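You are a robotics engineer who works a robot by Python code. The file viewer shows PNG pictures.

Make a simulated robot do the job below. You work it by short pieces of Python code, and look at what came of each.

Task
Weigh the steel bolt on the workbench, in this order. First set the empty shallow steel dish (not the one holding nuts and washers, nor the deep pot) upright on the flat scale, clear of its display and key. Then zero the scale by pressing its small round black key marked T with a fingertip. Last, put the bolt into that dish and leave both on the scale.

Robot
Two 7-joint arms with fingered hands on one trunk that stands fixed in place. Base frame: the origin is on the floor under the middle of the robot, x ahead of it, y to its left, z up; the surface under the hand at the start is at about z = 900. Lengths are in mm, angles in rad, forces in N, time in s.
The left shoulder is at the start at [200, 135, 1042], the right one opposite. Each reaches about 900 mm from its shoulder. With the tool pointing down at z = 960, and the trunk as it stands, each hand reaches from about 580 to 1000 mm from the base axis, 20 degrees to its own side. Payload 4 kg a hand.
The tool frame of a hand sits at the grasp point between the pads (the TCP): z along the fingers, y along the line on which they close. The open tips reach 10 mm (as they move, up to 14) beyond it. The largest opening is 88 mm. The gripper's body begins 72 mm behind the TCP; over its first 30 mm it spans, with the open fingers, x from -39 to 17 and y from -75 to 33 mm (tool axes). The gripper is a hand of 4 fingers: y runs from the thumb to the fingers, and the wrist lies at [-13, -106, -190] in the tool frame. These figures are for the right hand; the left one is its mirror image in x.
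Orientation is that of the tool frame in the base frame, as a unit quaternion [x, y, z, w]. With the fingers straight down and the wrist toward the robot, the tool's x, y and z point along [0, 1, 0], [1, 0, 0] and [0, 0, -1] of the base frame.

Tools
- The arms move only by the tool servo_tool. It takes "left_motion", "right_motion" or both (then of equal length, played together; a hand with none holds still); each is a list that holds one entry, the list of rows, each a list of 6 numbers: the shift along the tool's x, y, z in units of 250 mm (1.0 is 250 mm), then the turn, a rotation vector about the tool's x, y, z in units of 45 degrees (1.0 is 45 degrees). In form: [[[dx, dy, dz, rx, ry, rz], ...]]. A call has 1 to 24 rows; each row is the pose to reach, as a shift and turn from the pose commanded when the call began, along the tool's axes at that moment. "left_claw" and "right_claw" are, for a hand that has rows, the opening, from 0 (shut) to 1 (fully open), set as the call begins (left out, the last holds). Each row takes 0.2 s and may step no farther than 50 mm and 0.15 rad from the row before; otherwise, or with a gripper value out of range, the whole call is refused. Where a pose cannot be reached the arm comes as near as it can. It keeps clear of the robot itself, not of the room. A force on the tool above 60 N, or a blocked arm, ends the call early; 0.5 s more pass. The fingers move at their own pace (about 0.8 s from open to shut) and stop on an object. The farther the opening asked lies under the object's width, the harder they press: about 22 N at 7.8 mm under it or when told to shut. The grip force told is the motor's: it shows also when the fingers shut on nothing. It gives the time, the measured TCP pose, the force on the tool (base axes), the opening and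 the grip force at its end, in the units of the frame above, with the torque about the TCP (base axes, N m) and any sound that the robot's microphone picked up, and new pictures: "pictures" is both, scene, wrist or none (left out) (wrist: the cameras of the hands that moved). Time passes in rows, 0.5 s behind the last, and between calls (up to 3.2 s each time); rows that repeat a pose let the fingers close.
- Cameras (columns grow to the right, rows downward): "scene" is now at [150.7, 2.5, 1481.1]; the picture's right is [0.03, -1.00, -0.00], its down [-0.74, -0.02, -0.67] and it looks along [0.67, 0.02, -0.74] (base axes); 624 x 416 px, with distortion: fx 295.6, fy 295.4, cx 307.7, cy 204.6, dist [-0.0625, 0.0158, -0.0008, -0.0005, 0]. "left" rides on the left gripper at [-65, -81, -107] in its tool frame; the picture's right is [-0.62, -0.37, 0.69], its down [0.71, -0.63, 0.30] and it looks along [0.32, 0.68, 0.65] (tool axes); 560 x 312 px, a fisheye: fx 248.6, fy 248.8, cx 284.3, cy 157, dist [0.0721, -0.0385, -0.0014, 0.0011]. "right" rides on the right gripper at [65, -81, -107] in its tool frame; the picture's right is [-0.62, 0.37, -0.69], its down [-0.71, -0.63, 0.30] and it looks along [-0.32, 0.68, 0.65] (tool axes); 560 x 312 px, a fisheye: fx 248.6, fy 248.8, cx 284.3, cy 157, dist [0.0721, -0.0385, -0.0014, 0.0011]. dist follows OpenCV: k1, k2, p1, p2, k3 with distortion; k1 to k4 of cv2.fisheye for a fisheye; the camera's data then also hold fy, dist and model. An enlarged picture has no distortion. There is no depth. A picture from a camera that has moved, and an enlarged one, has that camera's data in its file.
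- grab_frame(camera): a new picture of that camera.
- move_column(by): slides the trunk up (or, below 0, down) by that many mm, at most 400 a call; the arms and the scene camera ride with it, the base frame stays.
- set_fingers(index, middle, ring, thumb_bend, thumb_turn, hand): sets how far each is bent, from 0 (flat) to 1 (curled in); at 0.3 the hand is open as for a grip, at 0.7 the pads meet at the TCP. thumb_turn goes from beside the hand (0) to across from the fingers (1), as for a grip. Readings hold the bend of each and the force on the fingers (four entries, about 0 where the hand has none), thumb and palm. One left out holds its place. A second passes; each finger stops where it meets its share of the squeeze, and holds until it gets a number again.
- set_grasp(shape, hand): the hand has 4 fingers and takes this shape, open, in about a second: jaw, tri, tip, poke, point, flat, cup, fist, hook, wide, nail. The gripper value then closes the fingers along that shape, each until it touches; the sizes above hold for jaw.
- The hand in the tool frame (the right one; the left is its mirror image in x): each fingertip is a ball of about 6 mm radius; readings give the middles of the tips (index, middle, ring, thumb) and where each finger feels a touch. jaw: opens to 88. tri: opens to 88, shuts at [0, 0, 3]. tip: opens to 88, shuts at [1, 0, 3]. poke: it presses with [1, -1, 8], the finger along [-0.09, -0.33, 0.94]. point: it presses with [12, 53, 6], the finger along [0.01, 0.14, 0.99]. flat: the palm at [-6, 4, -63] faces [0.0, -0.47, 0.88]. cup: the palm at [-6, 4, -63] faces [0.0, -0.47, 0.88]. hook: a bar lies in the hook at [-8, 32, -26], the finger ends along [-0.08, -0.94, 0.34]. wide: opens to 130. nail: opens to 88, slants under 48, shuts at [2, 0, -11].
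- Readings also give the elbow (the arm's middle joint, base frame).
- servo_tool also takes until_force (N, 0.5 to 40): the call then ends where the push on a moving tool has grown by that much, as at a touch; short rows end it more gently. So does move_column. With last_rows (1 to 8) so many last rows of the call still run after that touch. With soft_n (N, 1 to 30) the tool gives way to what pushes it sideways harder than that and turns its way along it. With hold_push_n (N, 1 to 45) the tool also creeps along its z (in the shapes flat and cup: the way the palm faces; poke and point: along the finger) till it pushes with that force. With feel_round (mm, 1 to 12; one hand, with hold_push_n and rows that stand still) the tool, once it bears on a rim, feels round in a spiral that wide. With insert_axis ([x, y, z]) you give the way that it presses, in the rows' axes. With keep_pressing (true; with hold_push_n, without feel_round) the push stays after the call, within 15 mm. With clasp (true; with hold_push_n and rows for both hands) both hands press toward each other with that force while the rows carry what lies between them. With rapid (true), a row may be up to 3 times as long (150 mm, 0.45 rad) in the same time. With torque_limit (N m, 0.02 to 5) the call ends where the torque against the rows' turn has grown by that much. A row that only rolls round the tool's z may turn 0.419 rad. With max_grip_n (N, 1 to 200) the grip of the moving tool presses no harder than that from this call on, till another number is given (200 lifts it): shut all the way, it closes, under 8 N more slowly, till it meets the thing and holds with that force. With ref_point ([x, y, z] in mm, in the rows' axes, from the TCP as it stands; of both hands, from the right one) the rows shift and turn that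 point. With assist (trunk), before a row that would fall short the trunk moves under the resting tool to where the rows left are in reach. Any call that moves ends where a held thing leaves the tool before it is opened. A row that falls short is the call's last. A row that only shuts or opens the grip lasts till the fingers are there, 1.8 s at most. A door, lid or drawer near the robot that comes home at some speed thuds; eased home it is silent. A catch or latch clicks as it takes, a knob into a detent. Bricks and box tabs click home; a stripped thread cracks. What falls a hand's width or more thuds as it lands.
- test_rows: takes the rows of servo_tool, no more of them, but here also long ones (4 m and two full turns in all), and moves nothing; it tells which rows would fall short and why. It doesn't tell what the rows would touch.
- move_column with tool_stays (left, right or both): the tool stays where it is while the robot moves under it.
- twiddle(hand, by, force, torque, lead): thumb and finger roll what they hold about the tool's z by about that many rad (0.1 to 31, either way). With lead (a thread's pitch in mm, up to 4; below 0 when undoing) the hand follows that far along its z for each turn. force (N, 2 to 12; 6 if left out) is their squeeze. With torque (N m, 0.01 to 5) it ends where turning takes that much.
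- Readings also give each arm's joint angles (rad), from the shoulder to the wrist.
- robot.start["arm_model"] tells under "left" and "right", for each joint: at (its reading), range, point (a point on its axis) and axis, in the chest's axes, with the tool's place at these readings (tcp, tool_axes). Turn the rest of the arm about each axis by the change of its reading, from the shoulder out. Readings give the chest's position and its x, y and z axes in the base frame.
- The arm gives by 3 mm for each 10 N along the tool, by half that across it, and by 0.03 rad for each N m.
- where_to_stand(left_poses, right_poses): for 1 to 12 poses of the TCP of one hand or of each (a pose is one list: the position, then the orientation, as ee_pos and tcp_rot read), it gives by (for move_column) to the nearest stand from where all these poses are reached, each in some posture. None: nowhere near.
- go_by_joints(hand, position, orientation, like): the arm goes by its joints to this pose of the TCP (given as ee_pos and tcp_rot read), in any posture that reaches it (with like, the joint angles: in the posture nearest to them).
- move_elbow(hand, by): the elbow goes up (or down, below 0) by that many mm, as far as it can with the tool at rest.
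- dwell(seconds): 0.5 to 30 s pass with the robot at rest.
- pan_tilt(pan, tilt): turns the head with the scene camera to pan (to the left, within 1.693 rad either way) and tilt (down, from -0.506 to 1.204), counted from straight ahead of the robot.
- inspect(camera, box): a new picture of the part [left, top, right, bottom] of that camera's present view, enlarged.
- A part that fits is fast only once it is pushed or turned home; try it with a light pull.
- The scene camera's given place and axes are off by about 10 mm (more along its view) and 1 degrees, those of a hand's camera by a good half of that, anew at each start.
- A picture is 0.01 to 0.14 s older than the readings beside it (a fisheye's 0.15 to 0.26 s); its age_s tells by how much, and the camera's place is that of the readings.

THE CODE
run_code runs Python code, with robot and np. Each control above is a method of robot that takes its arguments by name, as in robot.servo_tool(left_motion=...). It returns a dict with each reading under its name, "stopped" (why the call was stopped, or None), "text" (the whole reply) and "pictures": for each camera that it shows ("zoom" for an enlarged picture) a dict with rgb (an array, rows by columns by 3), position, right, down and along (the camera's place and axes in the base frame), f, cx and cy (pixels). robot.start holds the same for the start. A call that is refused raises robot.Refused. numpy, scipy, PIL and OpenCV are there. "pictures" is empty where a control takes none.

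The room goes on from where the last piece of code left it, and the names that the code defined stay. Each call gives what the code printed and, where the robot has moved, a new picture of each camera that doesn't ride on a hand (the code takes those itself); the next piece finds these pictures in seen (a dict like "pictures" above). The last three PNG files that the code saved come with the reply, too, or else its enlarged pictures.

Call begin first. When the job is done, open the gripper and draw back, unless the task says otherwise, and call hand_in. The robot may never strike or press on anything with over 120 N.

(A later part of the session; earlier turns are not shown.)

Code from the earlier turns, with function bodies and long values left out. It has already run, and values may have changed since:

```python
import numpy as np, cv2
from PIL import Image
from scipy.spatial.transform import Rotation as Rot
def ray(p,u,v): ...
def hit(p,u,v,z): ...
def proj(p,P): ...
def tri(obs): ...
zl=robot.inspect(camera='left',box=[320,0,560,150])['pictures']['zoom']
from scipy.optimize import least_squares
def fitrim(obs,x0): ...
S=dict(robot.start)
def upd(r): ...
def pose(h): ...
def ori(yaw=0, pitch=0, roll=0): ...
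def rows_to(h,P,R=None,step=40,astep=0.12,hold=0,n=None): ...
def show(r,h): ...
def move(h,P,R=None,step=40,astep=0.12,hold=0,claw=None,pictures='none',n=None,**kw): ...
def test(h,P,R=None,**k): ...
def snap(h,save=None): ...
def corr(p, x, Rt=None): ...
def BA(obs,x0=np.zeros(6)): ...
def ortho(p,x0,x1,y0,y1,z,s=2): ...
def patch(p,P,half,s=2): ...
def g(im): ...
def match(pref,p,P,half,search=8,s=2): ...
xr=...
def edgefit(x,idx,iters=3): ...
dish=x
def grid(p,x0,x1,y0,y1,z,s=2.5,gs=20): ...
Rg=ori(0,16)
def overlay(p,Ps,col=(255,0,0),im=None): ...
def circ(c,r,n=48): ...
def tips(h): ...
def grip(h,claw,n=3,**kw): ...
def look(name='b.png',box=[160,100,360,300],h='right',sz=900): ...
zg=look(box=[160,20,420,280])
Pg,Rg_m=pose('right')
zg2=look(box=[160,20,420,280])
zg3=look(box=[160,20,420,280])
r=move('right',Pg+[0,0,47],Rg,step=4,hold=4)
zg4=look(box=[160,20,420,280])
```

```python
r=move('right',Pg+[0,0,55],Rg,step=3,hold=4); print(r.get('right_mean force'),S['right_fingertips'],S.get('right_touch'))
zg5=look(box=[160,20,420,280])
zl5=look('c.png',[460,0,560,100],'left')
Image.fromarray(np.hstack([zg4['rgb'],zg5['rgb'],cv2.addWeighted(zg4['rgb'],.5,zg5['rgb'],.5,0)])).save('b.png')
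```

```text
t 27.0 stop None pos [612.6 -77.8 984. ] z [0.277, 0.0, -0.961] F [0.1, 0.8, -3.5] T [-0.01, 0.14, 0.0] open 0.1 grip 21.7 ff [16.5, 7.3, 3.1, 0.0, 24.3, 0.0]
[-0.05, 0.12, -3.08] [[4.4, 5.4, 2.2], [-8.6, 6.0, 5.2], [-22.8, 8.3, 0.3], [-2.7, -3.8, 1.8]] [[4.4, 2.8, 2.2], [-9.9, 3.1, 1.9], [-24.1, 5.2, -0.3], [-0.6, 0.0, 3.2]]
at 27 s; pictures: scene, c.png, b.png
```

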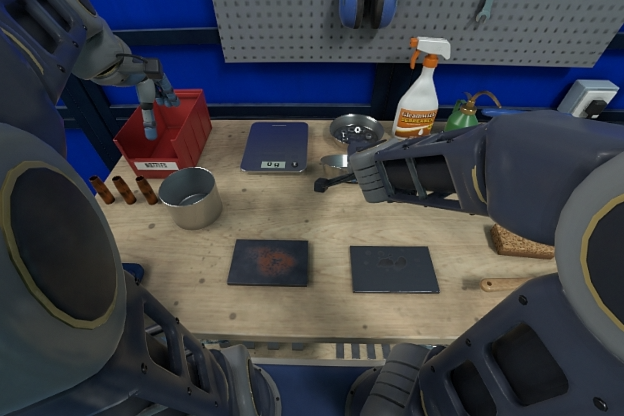

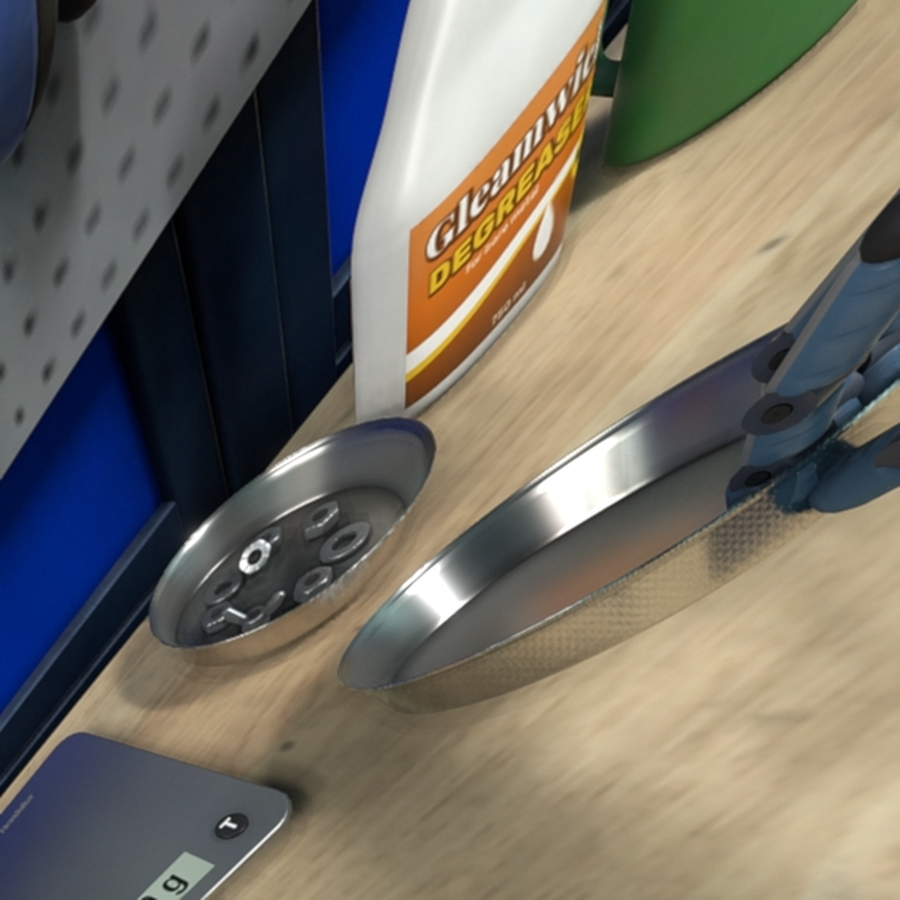

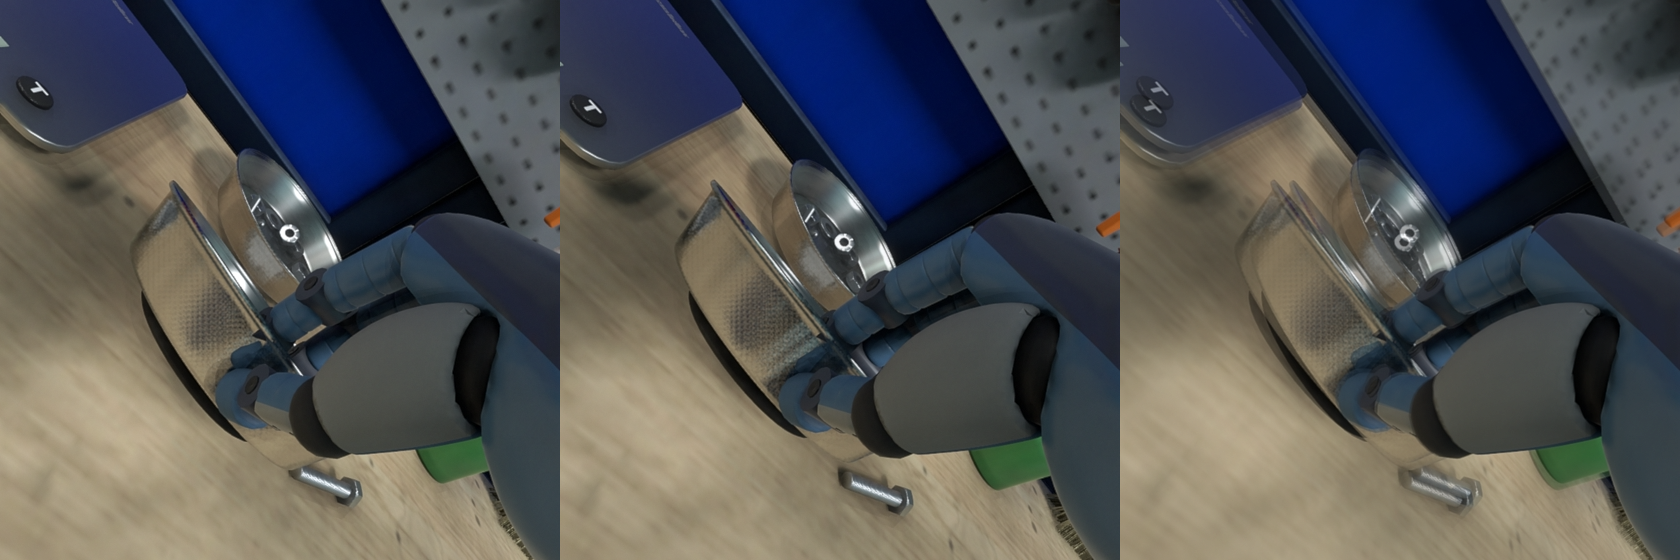

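```python
r=move('right',Pg+[0,0,65],Rg,step=3,hold=4); print(r.get('right_mean force'),S['right_fingertips'],S.get('right_touch'))
zg6=look(box=[160,20,420,280])
r=upd(robot.dwell(seconds=3)); show(r,'right'); print(r.get('right_mean force'))
zg7=look(box=[160,20,420,280])
zl7=look('c.png',[460,0,560,100],'left')
Image.fromarray(np.hstack([cv2.addWeighted(zg5['rgb'],.5,zg6['rgb'],.5,0),zg7['rgb'],cv2.addWeighted(zg6['rgb'],.5,zg7['rgb'],.5,0)])).save('b.png')
```

```text
t 28.7 stop None pos [610.8 -77.8 995. ] z [0.277, 0.0, -0.961] F [1.4, 0.4, -2.8] T [0.06, 0.15, 0.01] open 0.1 grip 22.4 ff [17.0, 10.1, 1.8, 0.1, 26.2, 0.2]
[0.19, 0.08, -3.05] [[5.5, 5.3, 3.3], [-12.3, 4.4, 2.8], [-24.1, 6.6, -0.2], [-1.4, -4.5, 1.8]] [[6.0, 3.2, 2.4], [-12.1, 2.2, 2.2], [-23.4, 4.0, -1.5], [-0.9, -1.6, 2.7]]
t 31.7 stop None pos [610.8 -77.8 994.9] z [0.277, 0.0, -0.961] F [-0.8, -0.3, -2.4] T [0.02, 0.17, -0.04] open 0.1 grip 22.2 ff [16.2, 9.0, 1.8, 0.0, 24.9, 0.0]
[-0.01, 0.04, -3.08]
at 32 s; pictures: scene, c.png, b.png
```

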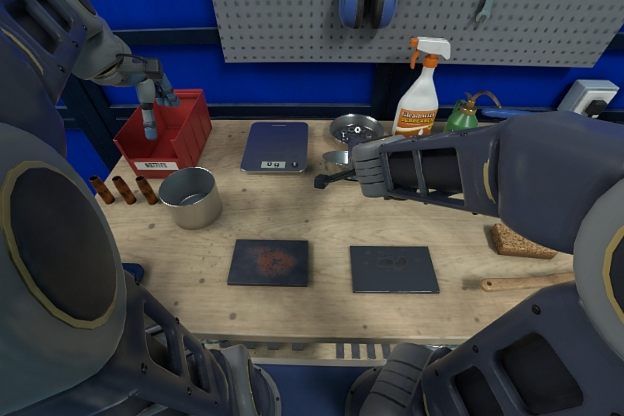

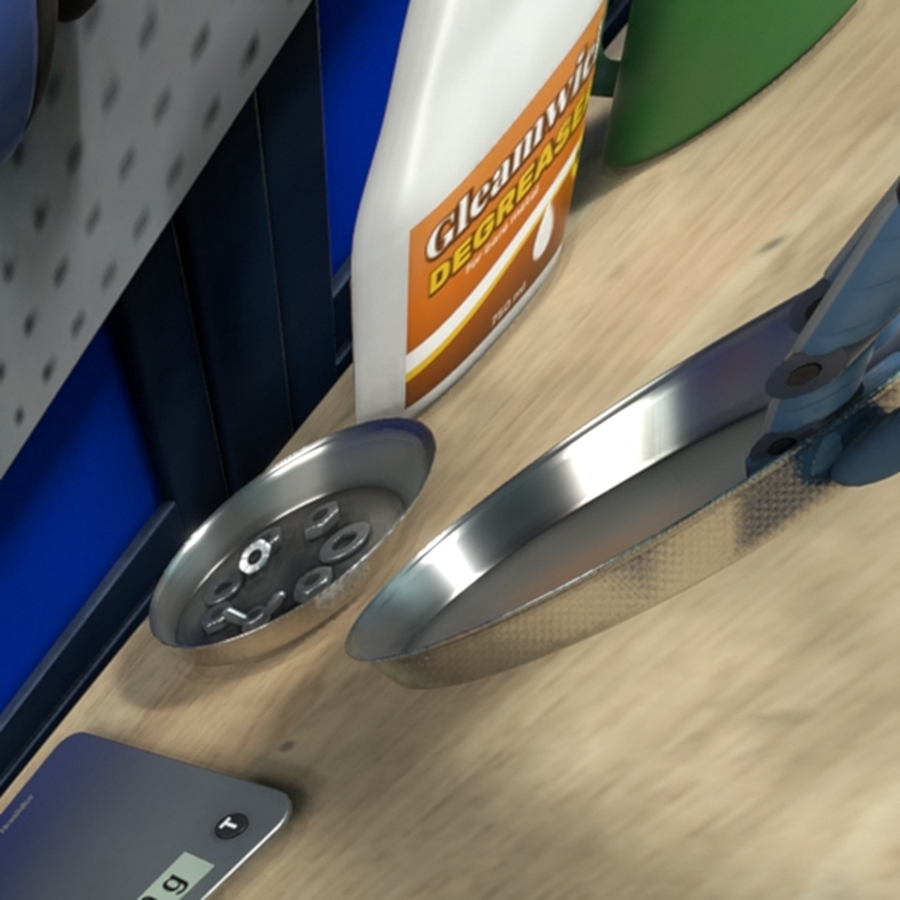

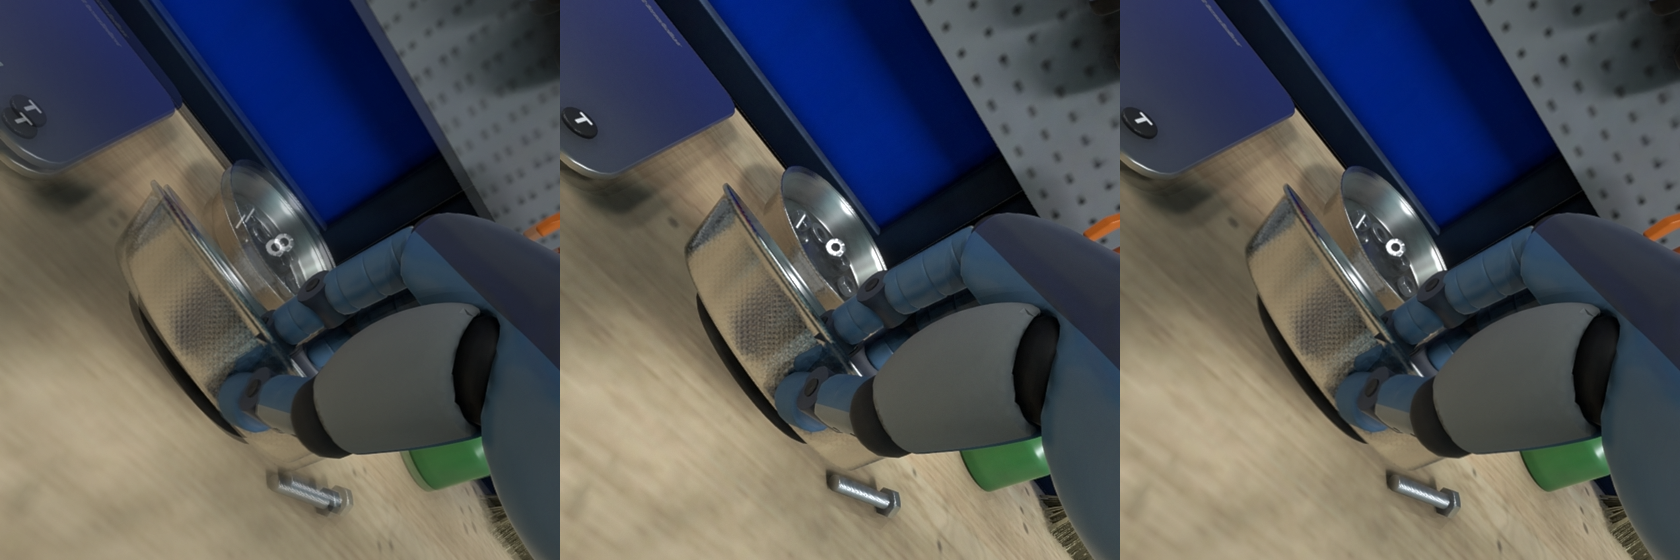

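```python
# dish model in own frame: origin at rim centre
def dish_pts(c,Rd,n=72):
    th=np.linspace(0,2*np.pi,n,endpoint=False)
    rim=np.stack([74.8*np.cos(th),74.8*np.sin(th),0*th],1)
    low=np.stack([66*np.cos(th),66*np.sin(th),-34+0*th],1)
    return c+Rd.apply(rim),c+Rd.apply(low)
gl=Pg-dish[:3]+[0,0,0]
print(gl)
P,R=pose('right')
q=corr(zg7,xr); ims=[]
for tilt in [18,22,26]:
    Rd=Rot.from_euler('y',tilt,degrees=True)
    c=P+R.apply([0,0,2])-Rd.apply(gl+Rg.apply([0,0,2]))
    a,b=dish_pts(c,Rd)
    im=overlay(q,a); im=overlay(q,b,(0,255,0),im); ims.append(im)
Image.fromarray(np.hstack(ims)).save('b.png')
```

```text
[-69.2   0.8 -17.6]
at 32 s; pictures: b.png
```

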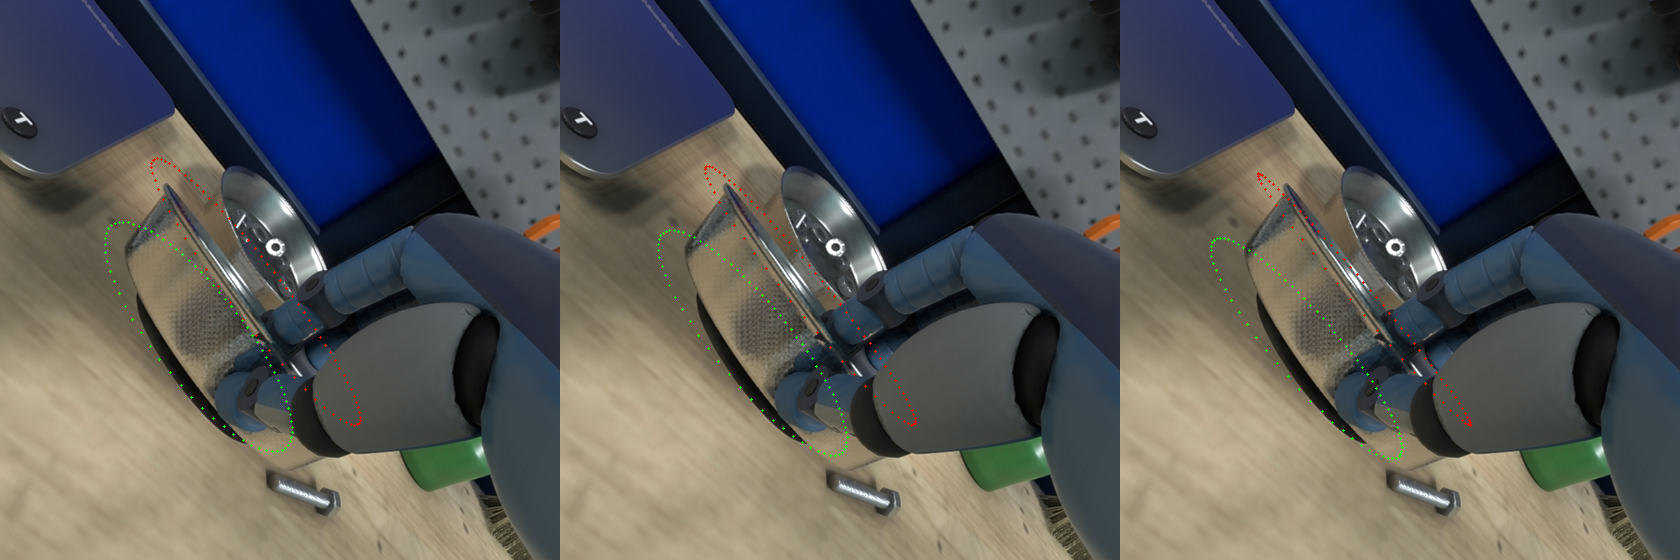

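```python
R28=ori(0,28)
print(test('right',[615,-70,1015],R28,step=4))
r=move('right',[615,-70,1015],R28,n=10,hold=3); print(r.get('right_mean force'),S['right_fingertips'],S.get('right_touch'))
zg8=look(box=[160,20,420,280])
Image.fromarray(np.hstack([zg8['rgb'],cv2.addWeighted(zg8['rgb'],.5,zg7['rgb'],.5,0)])).save('b.png')
print(test('right',[755,115,1015],R28,step=12))
```

```text
every row is in reach
right fingertips at the last pose, as now bent (base frame): [[621.0, -64.0, 1014.0], [621.0, -80.0, 1014.0], [621.0, -92.0, 1018.0], [611.0, -69.0, 1011.0]]
t 34.4 stop None pos [ 614.8  -69.8 1013.9] z [0.468, -0.001, -0.884] F [0.6, 0.4, -2.4] T [0.01, 0.16, 0.01] open 0.1 grip 21.9 ff [16.4, 9.0, 1.9, 0.0, 26.1, 0.0]
[-0.2, 0.13, -3.03] [[5.5, 5.3, 3.3], [-10.7, 5.9, 3.1], [-23.1, 6.6, -0.2], [-1.5, -4.2, 1.9]] [[6.1, 3.5, 2.4], [-10.9, 1.9, 2.7], [-23.2, 2.9, -1.7], [-1.6, -2.0, 3.6]]
every row is in reach
right fingertips at the last pose, as now bent (base frame): [[761.0, 121.0, 1016.0], [761.0, 105.0, 1016.0], [761.0, 93.0, 1019.0], [752.0, 115.0, 1012.0]]
at 34 s; pictures: scene, b.png
```

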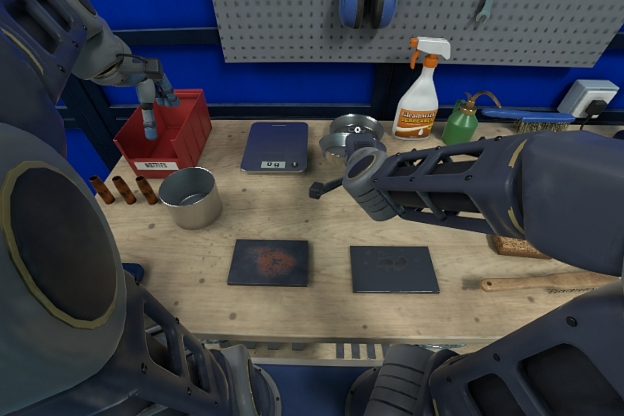

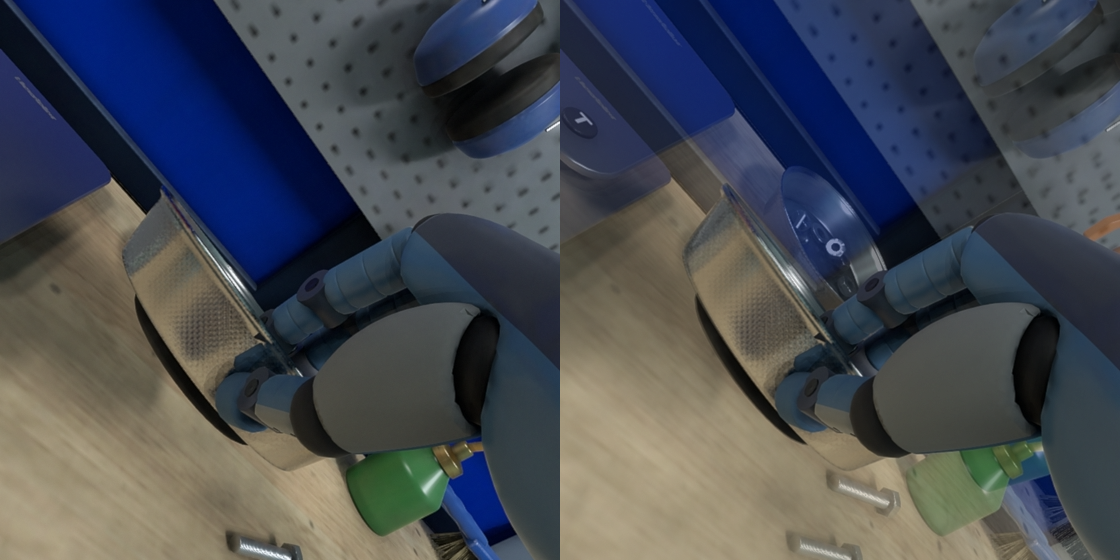

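```python
r=move('right',[755,115,1008],R28,n=20,hold=3); print(r.get('right_mean force'),S['right_fingertips'],S.get('right_touch'))
zg9=look(box=[160,20,420,280])
Image.fromarray(np.hstack([zg9['rgb'],cv2.addWeighted(zg8['rgb'],.5,zg9['rgb'],.5,0)])).save('b.png')
zl9=look('c.png',[300,0,480,160],'left')
zs9=look('d.png',[220,80,340,190],'scene') if False else robot.inspect(camera='scene',box=[220,80,340,190])['pictures']['zoom']
Image.fromarray(zs9['rgb']).save('d.png')
```

```text
t 39.1 stop None pos [ 754.   116.2 1007.9] z [0.468, -0.001, -0.884] F [-0.4, 0.6, -3.1] T [0.05, 0.18, 0.0] open 0.1 grip 21.8 ff [15.5, 8.1, 2.0, 0.0, 24.6, 0.0]
[-0.02, 0.18, -2.9] [[3.7, 4.8, 2.5], [-10.7, 5.9, 3.1], [-24.6, 6.8, 1.3], [-1.3, -4.5, 1.7]] [[5.3, 1.8, 2.4], [-10.9, 2.2, 2.1], [-25.2, 3.6, -0.4], [-2.2, -2.4, 3.4]]
at 39 s; pictures: scene, b.png, c.png, d.png
```

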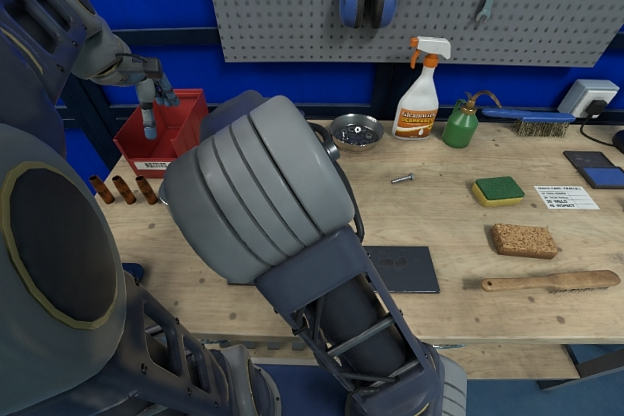

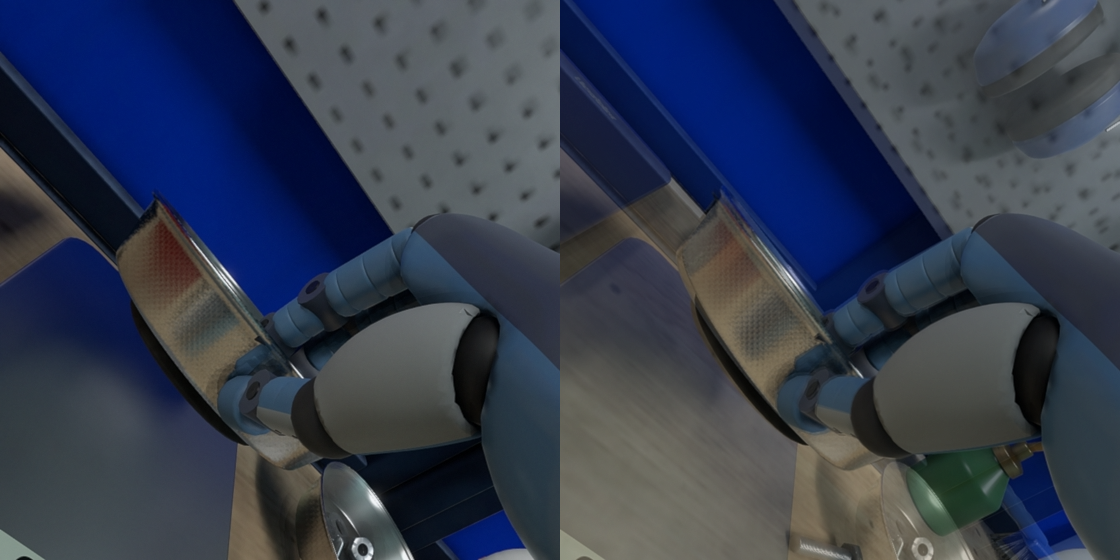

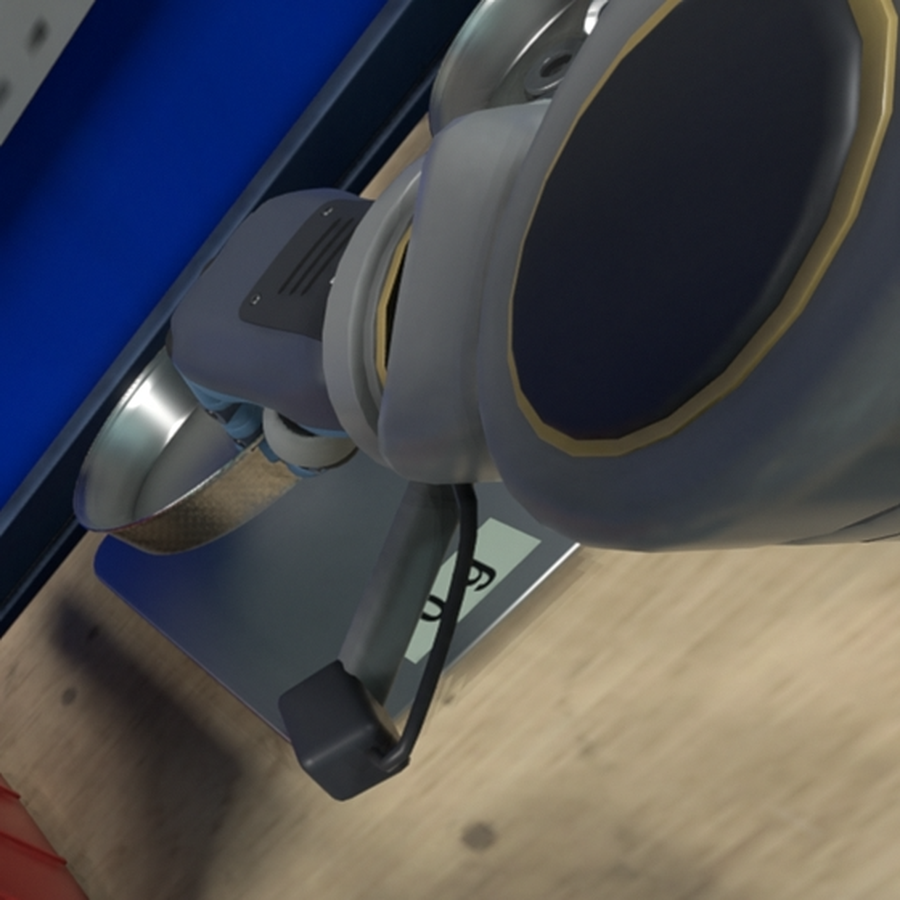

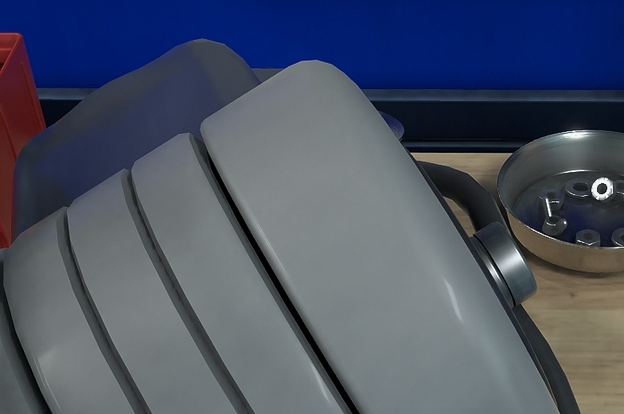

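```python
# left camera correction from known points
sc=560/900
kl=[(zl,(191,455),[721.5,55.5,925.5]),(zl,(429,504),[553,19.5,902]),(zl9,(479*sc,835*sc),[647,177,902]),(zl9,(541*sc,541*sc),[708.5,80,924]),(zl9,(491*sc,519*sc),[733,80,924]),(zl9,(416*sc,662*sc),[708.5,141,924]),(zl9,(69*sc,696*sc),[873,261,902])]
def resl(x): return np.concatenate([(lambda o,d:np.cross(np.array(P)-o,d))(*ray(corr(p,x),*uv)) for p,uv,P in kl]+[x[:3]/4,x[3:]/0.01])
s=least_squares(resl,np.zeros(6),x_scale=[1,1,1,.003,.003,.003]); xl=s.x; print(xl[:3],np.degrees(xl[3:]),np.abs(s.fun).max())
P,R=pose('right')
rimL=np.array([(165,349),(125,393),(88,450),(74,500),(90,530),(140,522),(200,487),(250,450)])*sc
rimR=[(156,193),(185,243),(225,297),(262,342)]
def dpose(x):
    Rd=Rot.from_rotvec(x[:3]); c=P+R.apply([0,0,2])+x[3:]-Rd.apply(gl+Rg.apply([0,0,2])); return c,Rd
def resd(x):
    c,Rd=dpose(x); a,b=dish_pts(c,Rd,1440); out=[]
    for p,pts_ in [(corr(zl9,xl),rimL),(corr(zg9,xr),rimR)]:
        for uv in pts_:
            o,d=ray(p,*uv); out.append(np.linalg.norm(np.cross(a-o,d),axis=1).min())
    return np.concatenate([out,x[3:]/3])
s=least_squares(resd,[0,0.25,-0.1,0,0,0],x_scale=[.01,.01,.01,1,1,1],diff_step=None); c,Rd=dpose(s.x); print(np.degrees(s.x[:3]),s.x[3:],np.abs(s.fun).max(),'centre',c,'normal',Rd.apply([0,0,1]).round(3).tolist())
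a,b=dish_pts(c,Rd); print('lowest',b[b[:,2].argmin()])
ims=[]
for q in [corr(zl9,xl),corr(zg9,xr)]:
    im=overlay(q,a); im=overlay(q,b,(0,255,0),im); ims.append(im)
Image.fromarray(np.hstack(ims)).save('b.png')
```

```text
[-4.6 -1.9 -3.6] [ 0.3 -0.6 -0.3] 1.161588767932491
[ 2.2 14.3 -4.9] [ 3.3  0.7 -3. ] 1.100494623100217 centre [ 829.2  109.6 1005. ] normal [0.246, -0.048, 0.968]
lowest [883.8 100.3 955.5]
at 39 s; pictures: b.png
```

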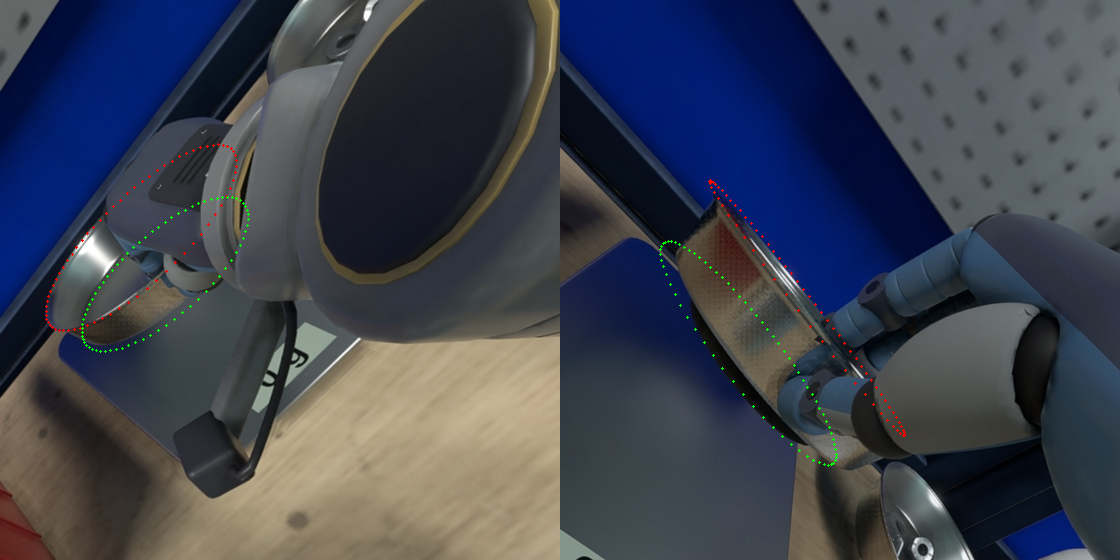

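```python
r=move('right',[758,117,979],R28,step=4,hold=3,until_force=4); print(r.get('right_mean force'))
r=move('right',[755,117,965],ori(0,24),step=3,hold=3,until_force=5); print(r.get('right_mean force'))
zga=look(box=[120,20,420,312])
zla=look('c.png',[300,0,480,160],'left')
```

```text
t 41.7 stop None pos [758.8 115.1 978.5] z [0.468, -0.001, -0.884] F [0.2, 0.5, -2.5] T [0.0, 0.16, 0.0] open 0.1 grip 22.5 ff [15.6, 5.4, 3.4, 0.0, 23.2, 0.0]
[-0.93, -0.4, -2.59]
t 43.6 stop None pos [755.7 118.  966.4] z [0.417, 0.003, -0.909] F [-0.1, 0.7, -1.9] T [0.0, 0.0, -0.02] open 0.1 grip 22.0 ff [12.9, 5.0, 2.8, 0.0, 20.3, 0.0]
[-0.83, 0.06, -0.99]
at 44 s; pictures: scene, b.png, c.png
```

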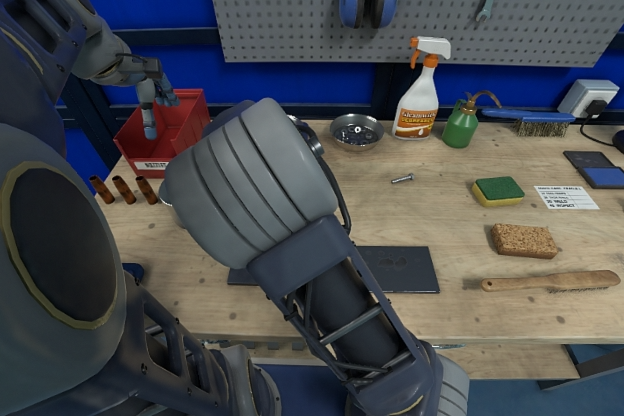

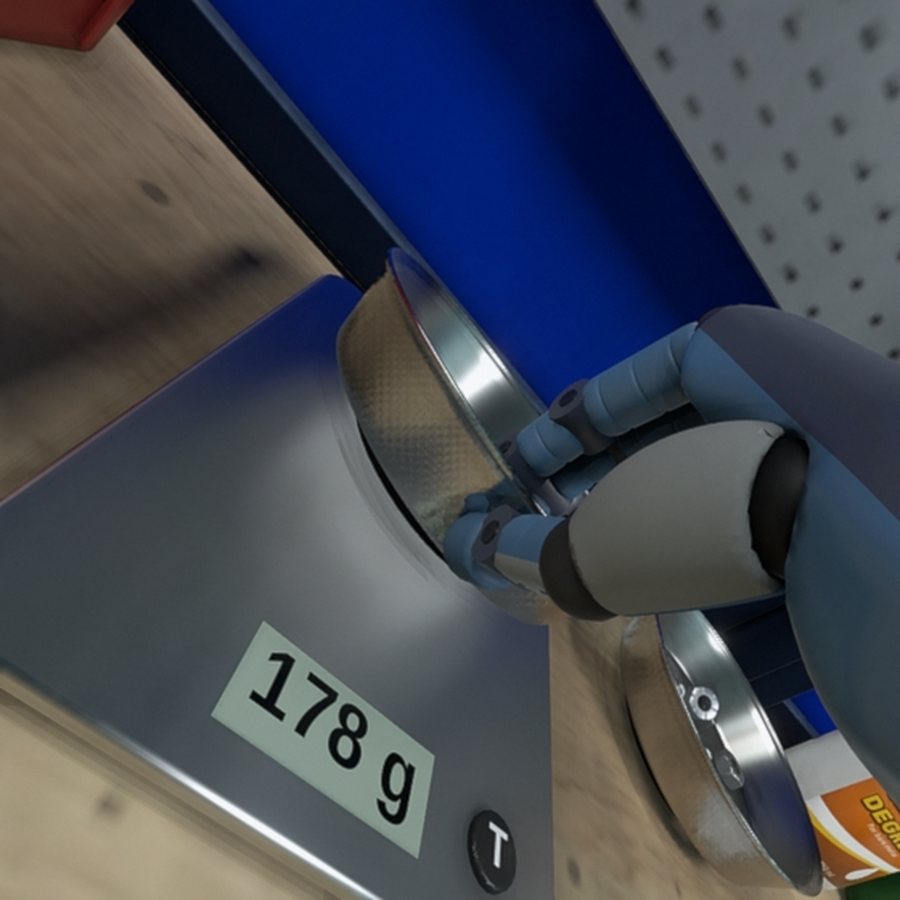

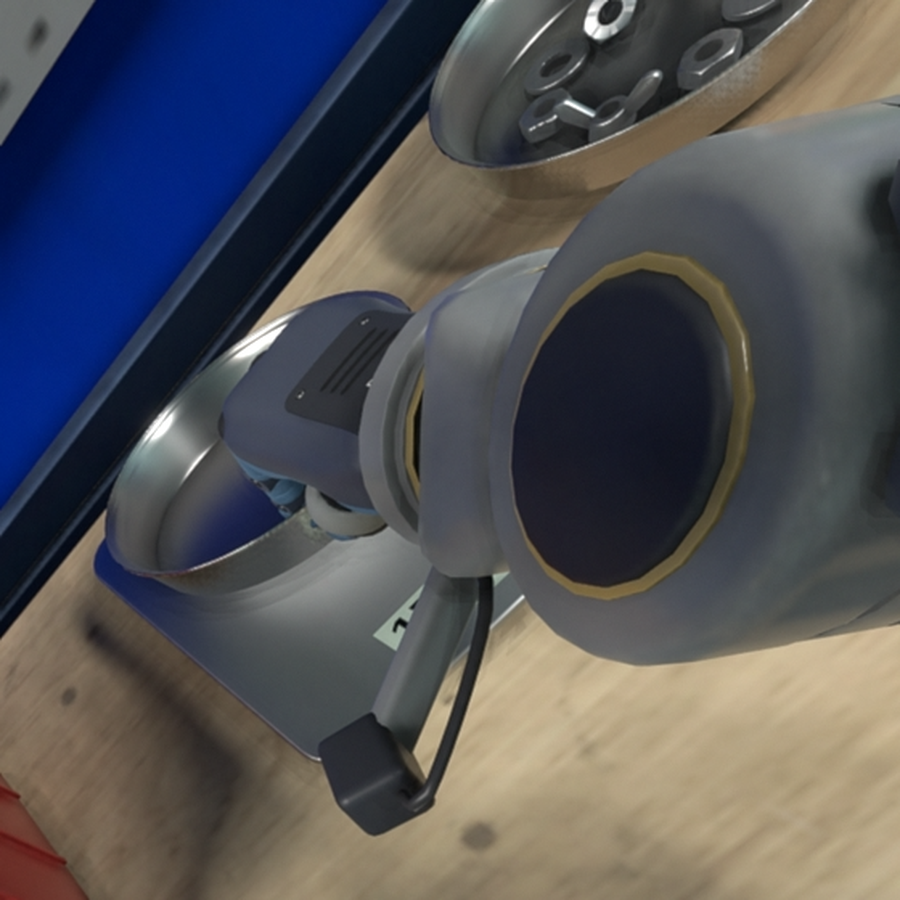

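```python
r=move('right',[754,117,949],ori(0,20),step=1.5,hold=3,until_force=2.0); print(r.get('right_mean force'))
r=upd(robot.dwell(seconds=0.6)); print(r.get('right_mean force'))
zga=look(box=[120,20,420,312])
```

```text
t 46.8 stop None pos [752.8 118.6 949.7] z [0.343, 0.001, -0.94] F [-0.3, 0.3, -0.6] T [-0.03, -0.06, 0.02] open 0.1 grip 21.5 ff [12.4, 4.8, 3.2, 0.0, 20.7, 0.0]
[-0.82, 0.63, -0.4]
[-0.9, 0.39, -0.48]
at 47 s; pictures: scene, b.png
```

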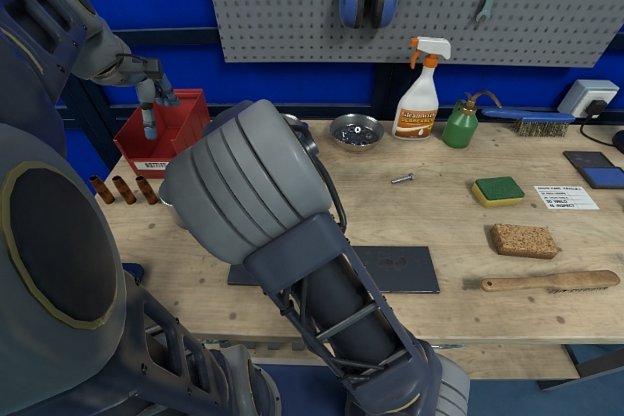

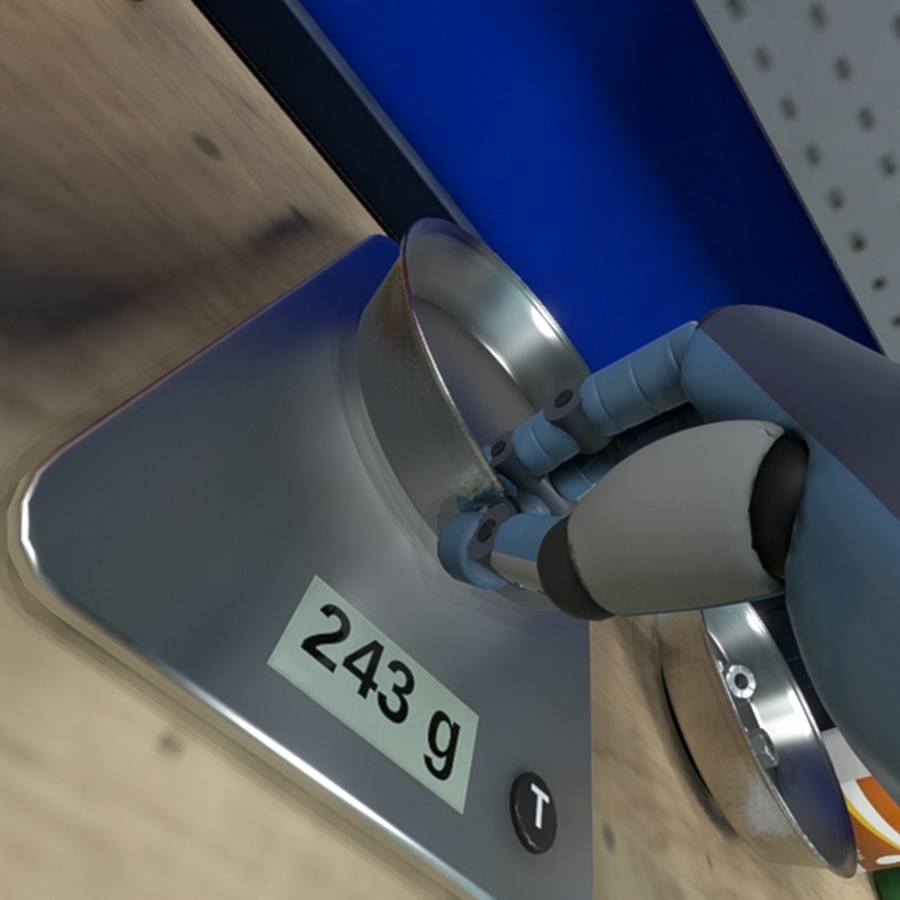

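```python
r=move('right',[753,118.5,945.5],ori(0,19),step=1.0,hold=3,until_force=2.0); print(r.get('right_mean force'))
r=upd(robot.dwell(seconds=0.6)); print(r.get('right_mean force'))
zga=look(box=[120,20,420,312])
```

```text
t 49.2 stop stopped in row 7 (right hand): the force on the tool changed by as much as was asked; the commanded pose now lies on the row's line, as far along as the tool got pos [752.5 117.9 947.2] z [0.332, 0.0, -0.943] F [0.5, 1.1, -0.9] T [-0.02, 0.02, 0.04] open 0.1 grip 22.0 ff [11.9, 5.8, 3.3, 0.0, 20.3, 0.0]
[-0.16, 0.04, 2.72]
[0.76, 0.21, -0.89]
at 50 s; pictures: scene, b.png
```

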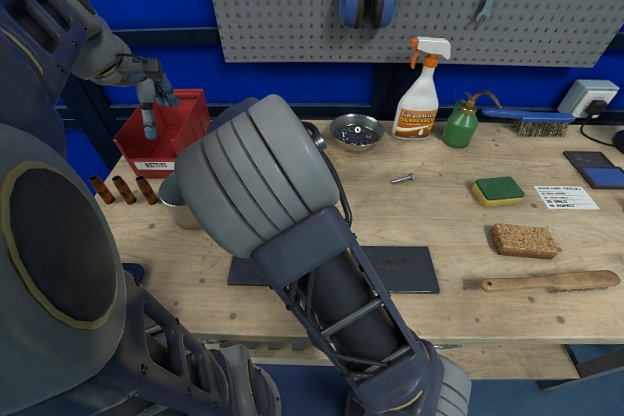

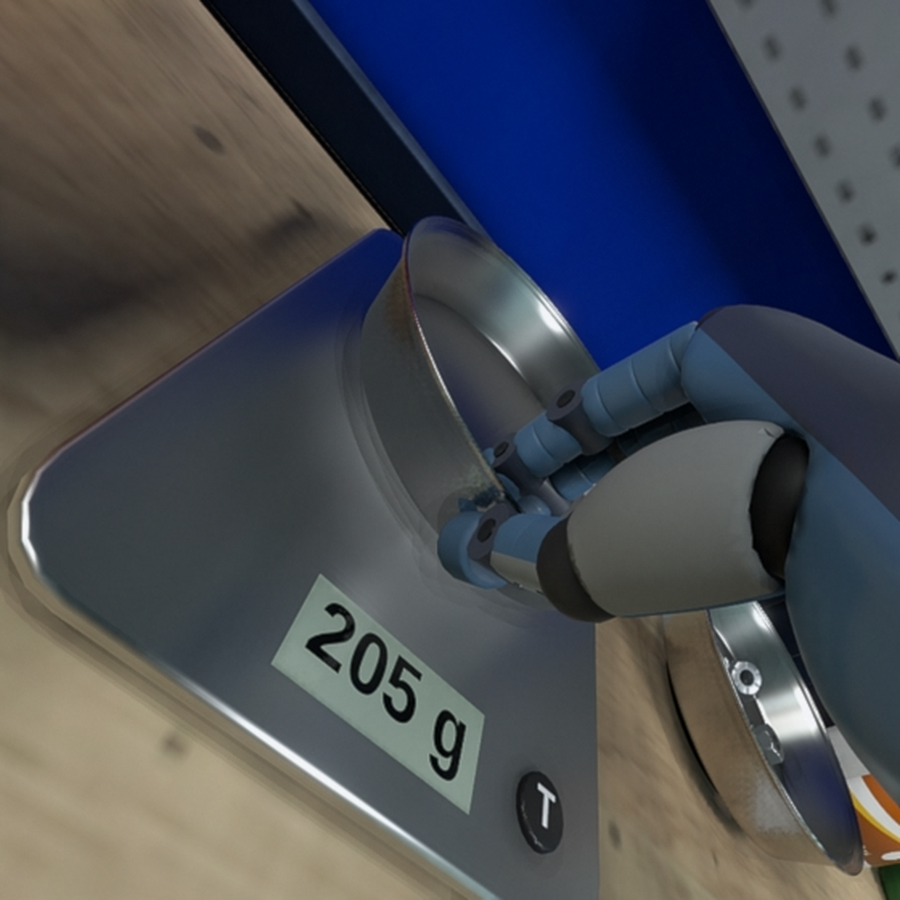

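```python
r=grip('right',0.28,n=4)
P,R=pose('right')
r=move('right',P-R.apply([0,0,1])*55,R,step=8,hold=2,until_force=3)
zga=look(box=[120,20,420,312])
r=move('right',[700,60,1050],ori(0,5),step=25,hold=2)
p=snap('right','a.png')
Image.fromarray(grid(corr(p,xr),680,940,0,210,924)).save('m.png')
```

```text
t 51.6 stop None pos [752.4 117.5 946.7] z [0.324, -0.0, -0.946] F [0.0, -0.7, 0.2] T [0.02, 0.0, -0.02] open 23.2 grip 0.1 ff [0.1, 0.1, 0.1, 0.1, 0.0, 0.0]
  tips [[4.5, 17.9, 4.0], [-9.6, 18.5, 2.6], [-24.5, 19.0, 0.2], [-0.1, -18.5, 1.7]] meanF [0.38, 0.06, 0.21]
t 54.5 stop None pos [734.8 116.9 999.5] z [0.324, -0.0, -0.946] F [0.9, 0.4, 0.2] T [0.01, 0.02, -0.03] open 23.2 grip 0.1 ff [0.0, 0.1, 0.0, 0.0, 0.1, 0.0]
t 55.8 stop None pos [ 699.7   61.5 1049.9] z [0.093, -0.0, -0.996] F [-0.7, 1.0, -0.3] T [0.03, 0.01, -0.01] open 23.2 grip 0.0 ff [0.0, 0.0, 0.1, 0.0, 0.0, 0.0]
at 56 s; pictures: scene, b.png, a.png, m.png
```

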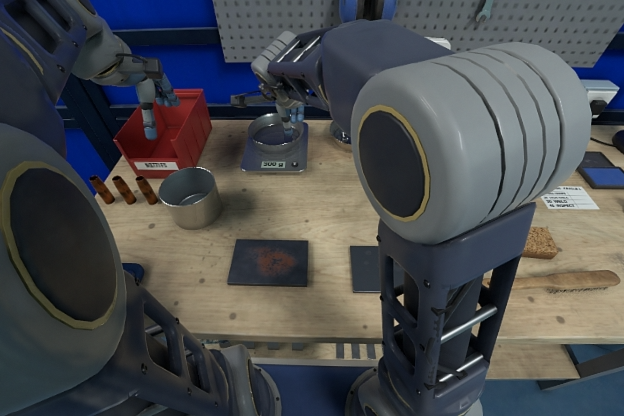

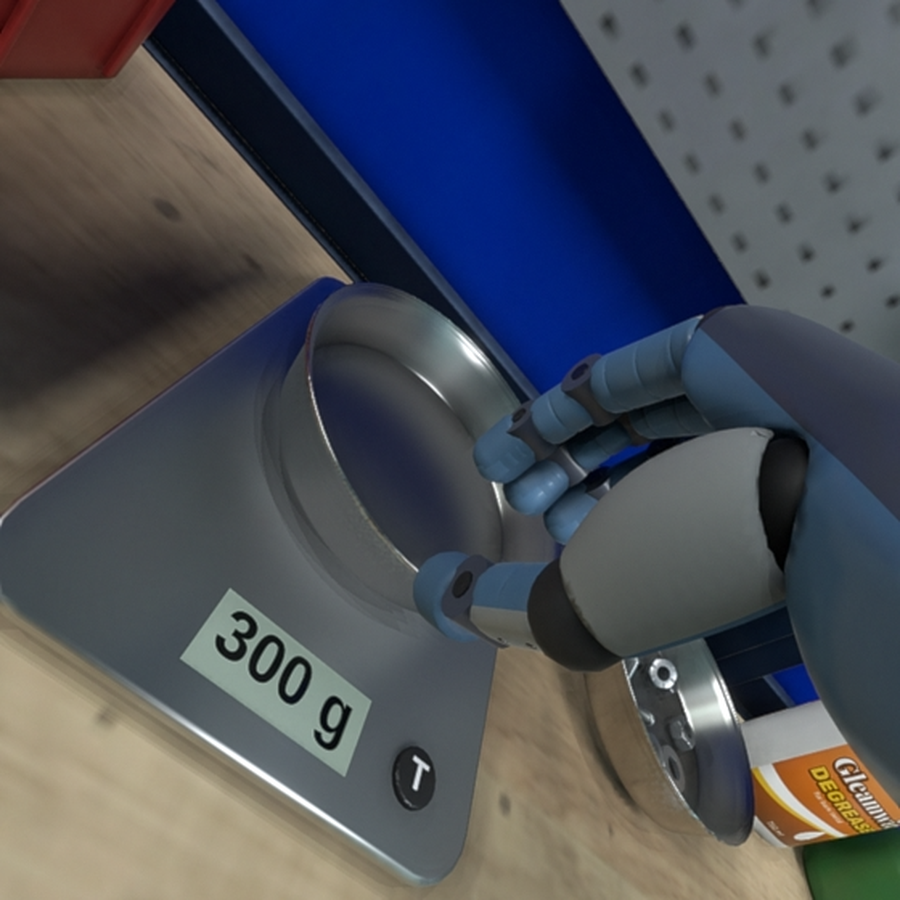

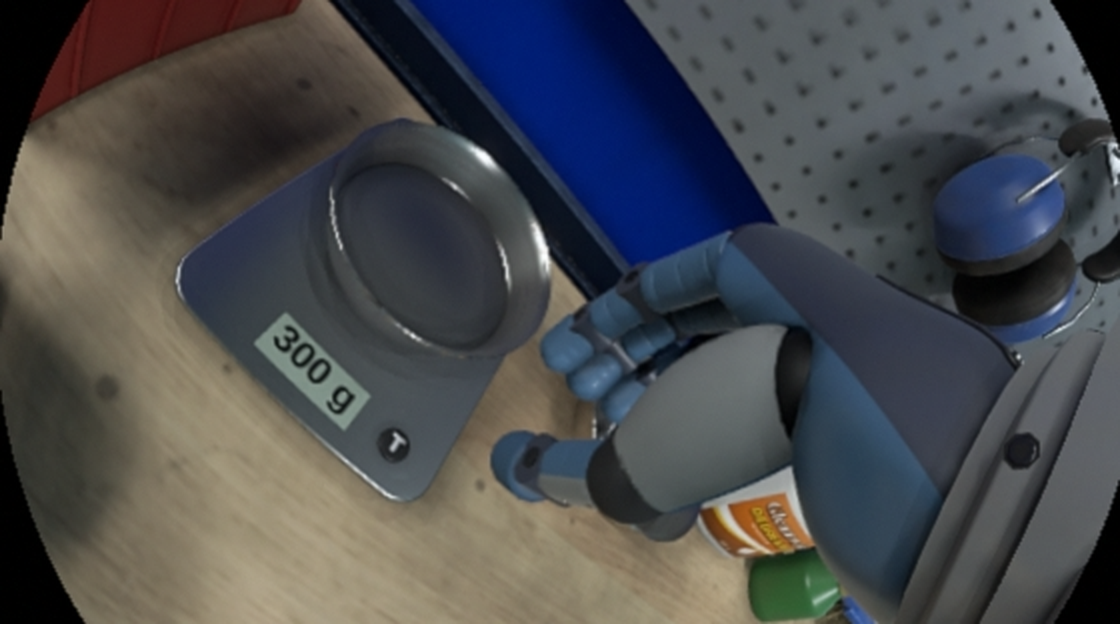

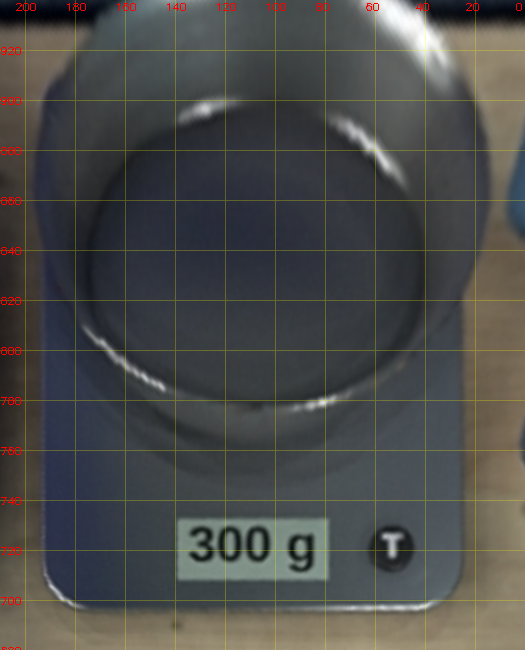

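```python
r=upd(robot.set_grasp(shape='poke',hand='right')); show(r,'right'); print(S['right_fingertips'],S['right_bend'])
Rk=ori(0,16)
tipo=np.array([1,-1,8.])
K=np.array([721,54.5,924])
print(test('right',K+[0,0,35]-Rk.apply(tipo),Rk))
r=move('right',K+[0,0,35]-Rk.apply(tipo),Rk,step=20,hold=3)
print(tips('right'))
zk=look(box=[170,130,350,300])
q=corr(zk,xr); P,R=pose('right')
im=overlay(q,circ(K,9.5,24)); im=overlay(q,[P+R.apply(tipo)],(0,255,0),im); im=overlay(q,tips('right'),(255,255,0),im)
Image.fromarray(im).resize((1120,1120)).save('b.png')
zlk=look('c.png',[350,0,490,130],'left')
```

```text
t 57.4 stop None pos [ 699.6   61.6 1049.9] z [0.093, -0.0, -0.996] F [0.2, 0.1, 0.1] T [0.03, 0.01, 0.02] open 0.0 grip 0.1 ff [0.0, 0.0, 0.1, 0.0, 0.0, 0.0]
[[0.2, 7.7, 4.2], [-7.2, -2.9, -35.3], [-20.8, -5.7, -43.0], [10.2, 2.0, -33.6]] [0.64, 0.89, 0.93, 1.0, 0.93]
every row is in reach
right fingertips at the last pose, as now bent (base frame): [[728.0, 54.0, 964.0], [708.0, 46.0, 999.0], [702.0, 32.0, 1007.0], [713.0, 63.0, 998.0]]
t 59.2 stop None pos [719.3  51.8 965.1] z [0.27, 0.005, -0.963] F [-0.2, 0.1, 0.0] T [-0.03, 0.02, -0.01] open 0.0 grip 0.0 ff [0.0, 0.0, 0.1, 0.0, 0.0, 0.1]
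[[ 716.6   55.   963.5]
 [ 705.7   44.7 1002.3]
 [ 701.2   29.8 1007.6]
 [ 706.4   57.9  996.5]]
at 59 s; pictures: scene, b.png, c.png
```

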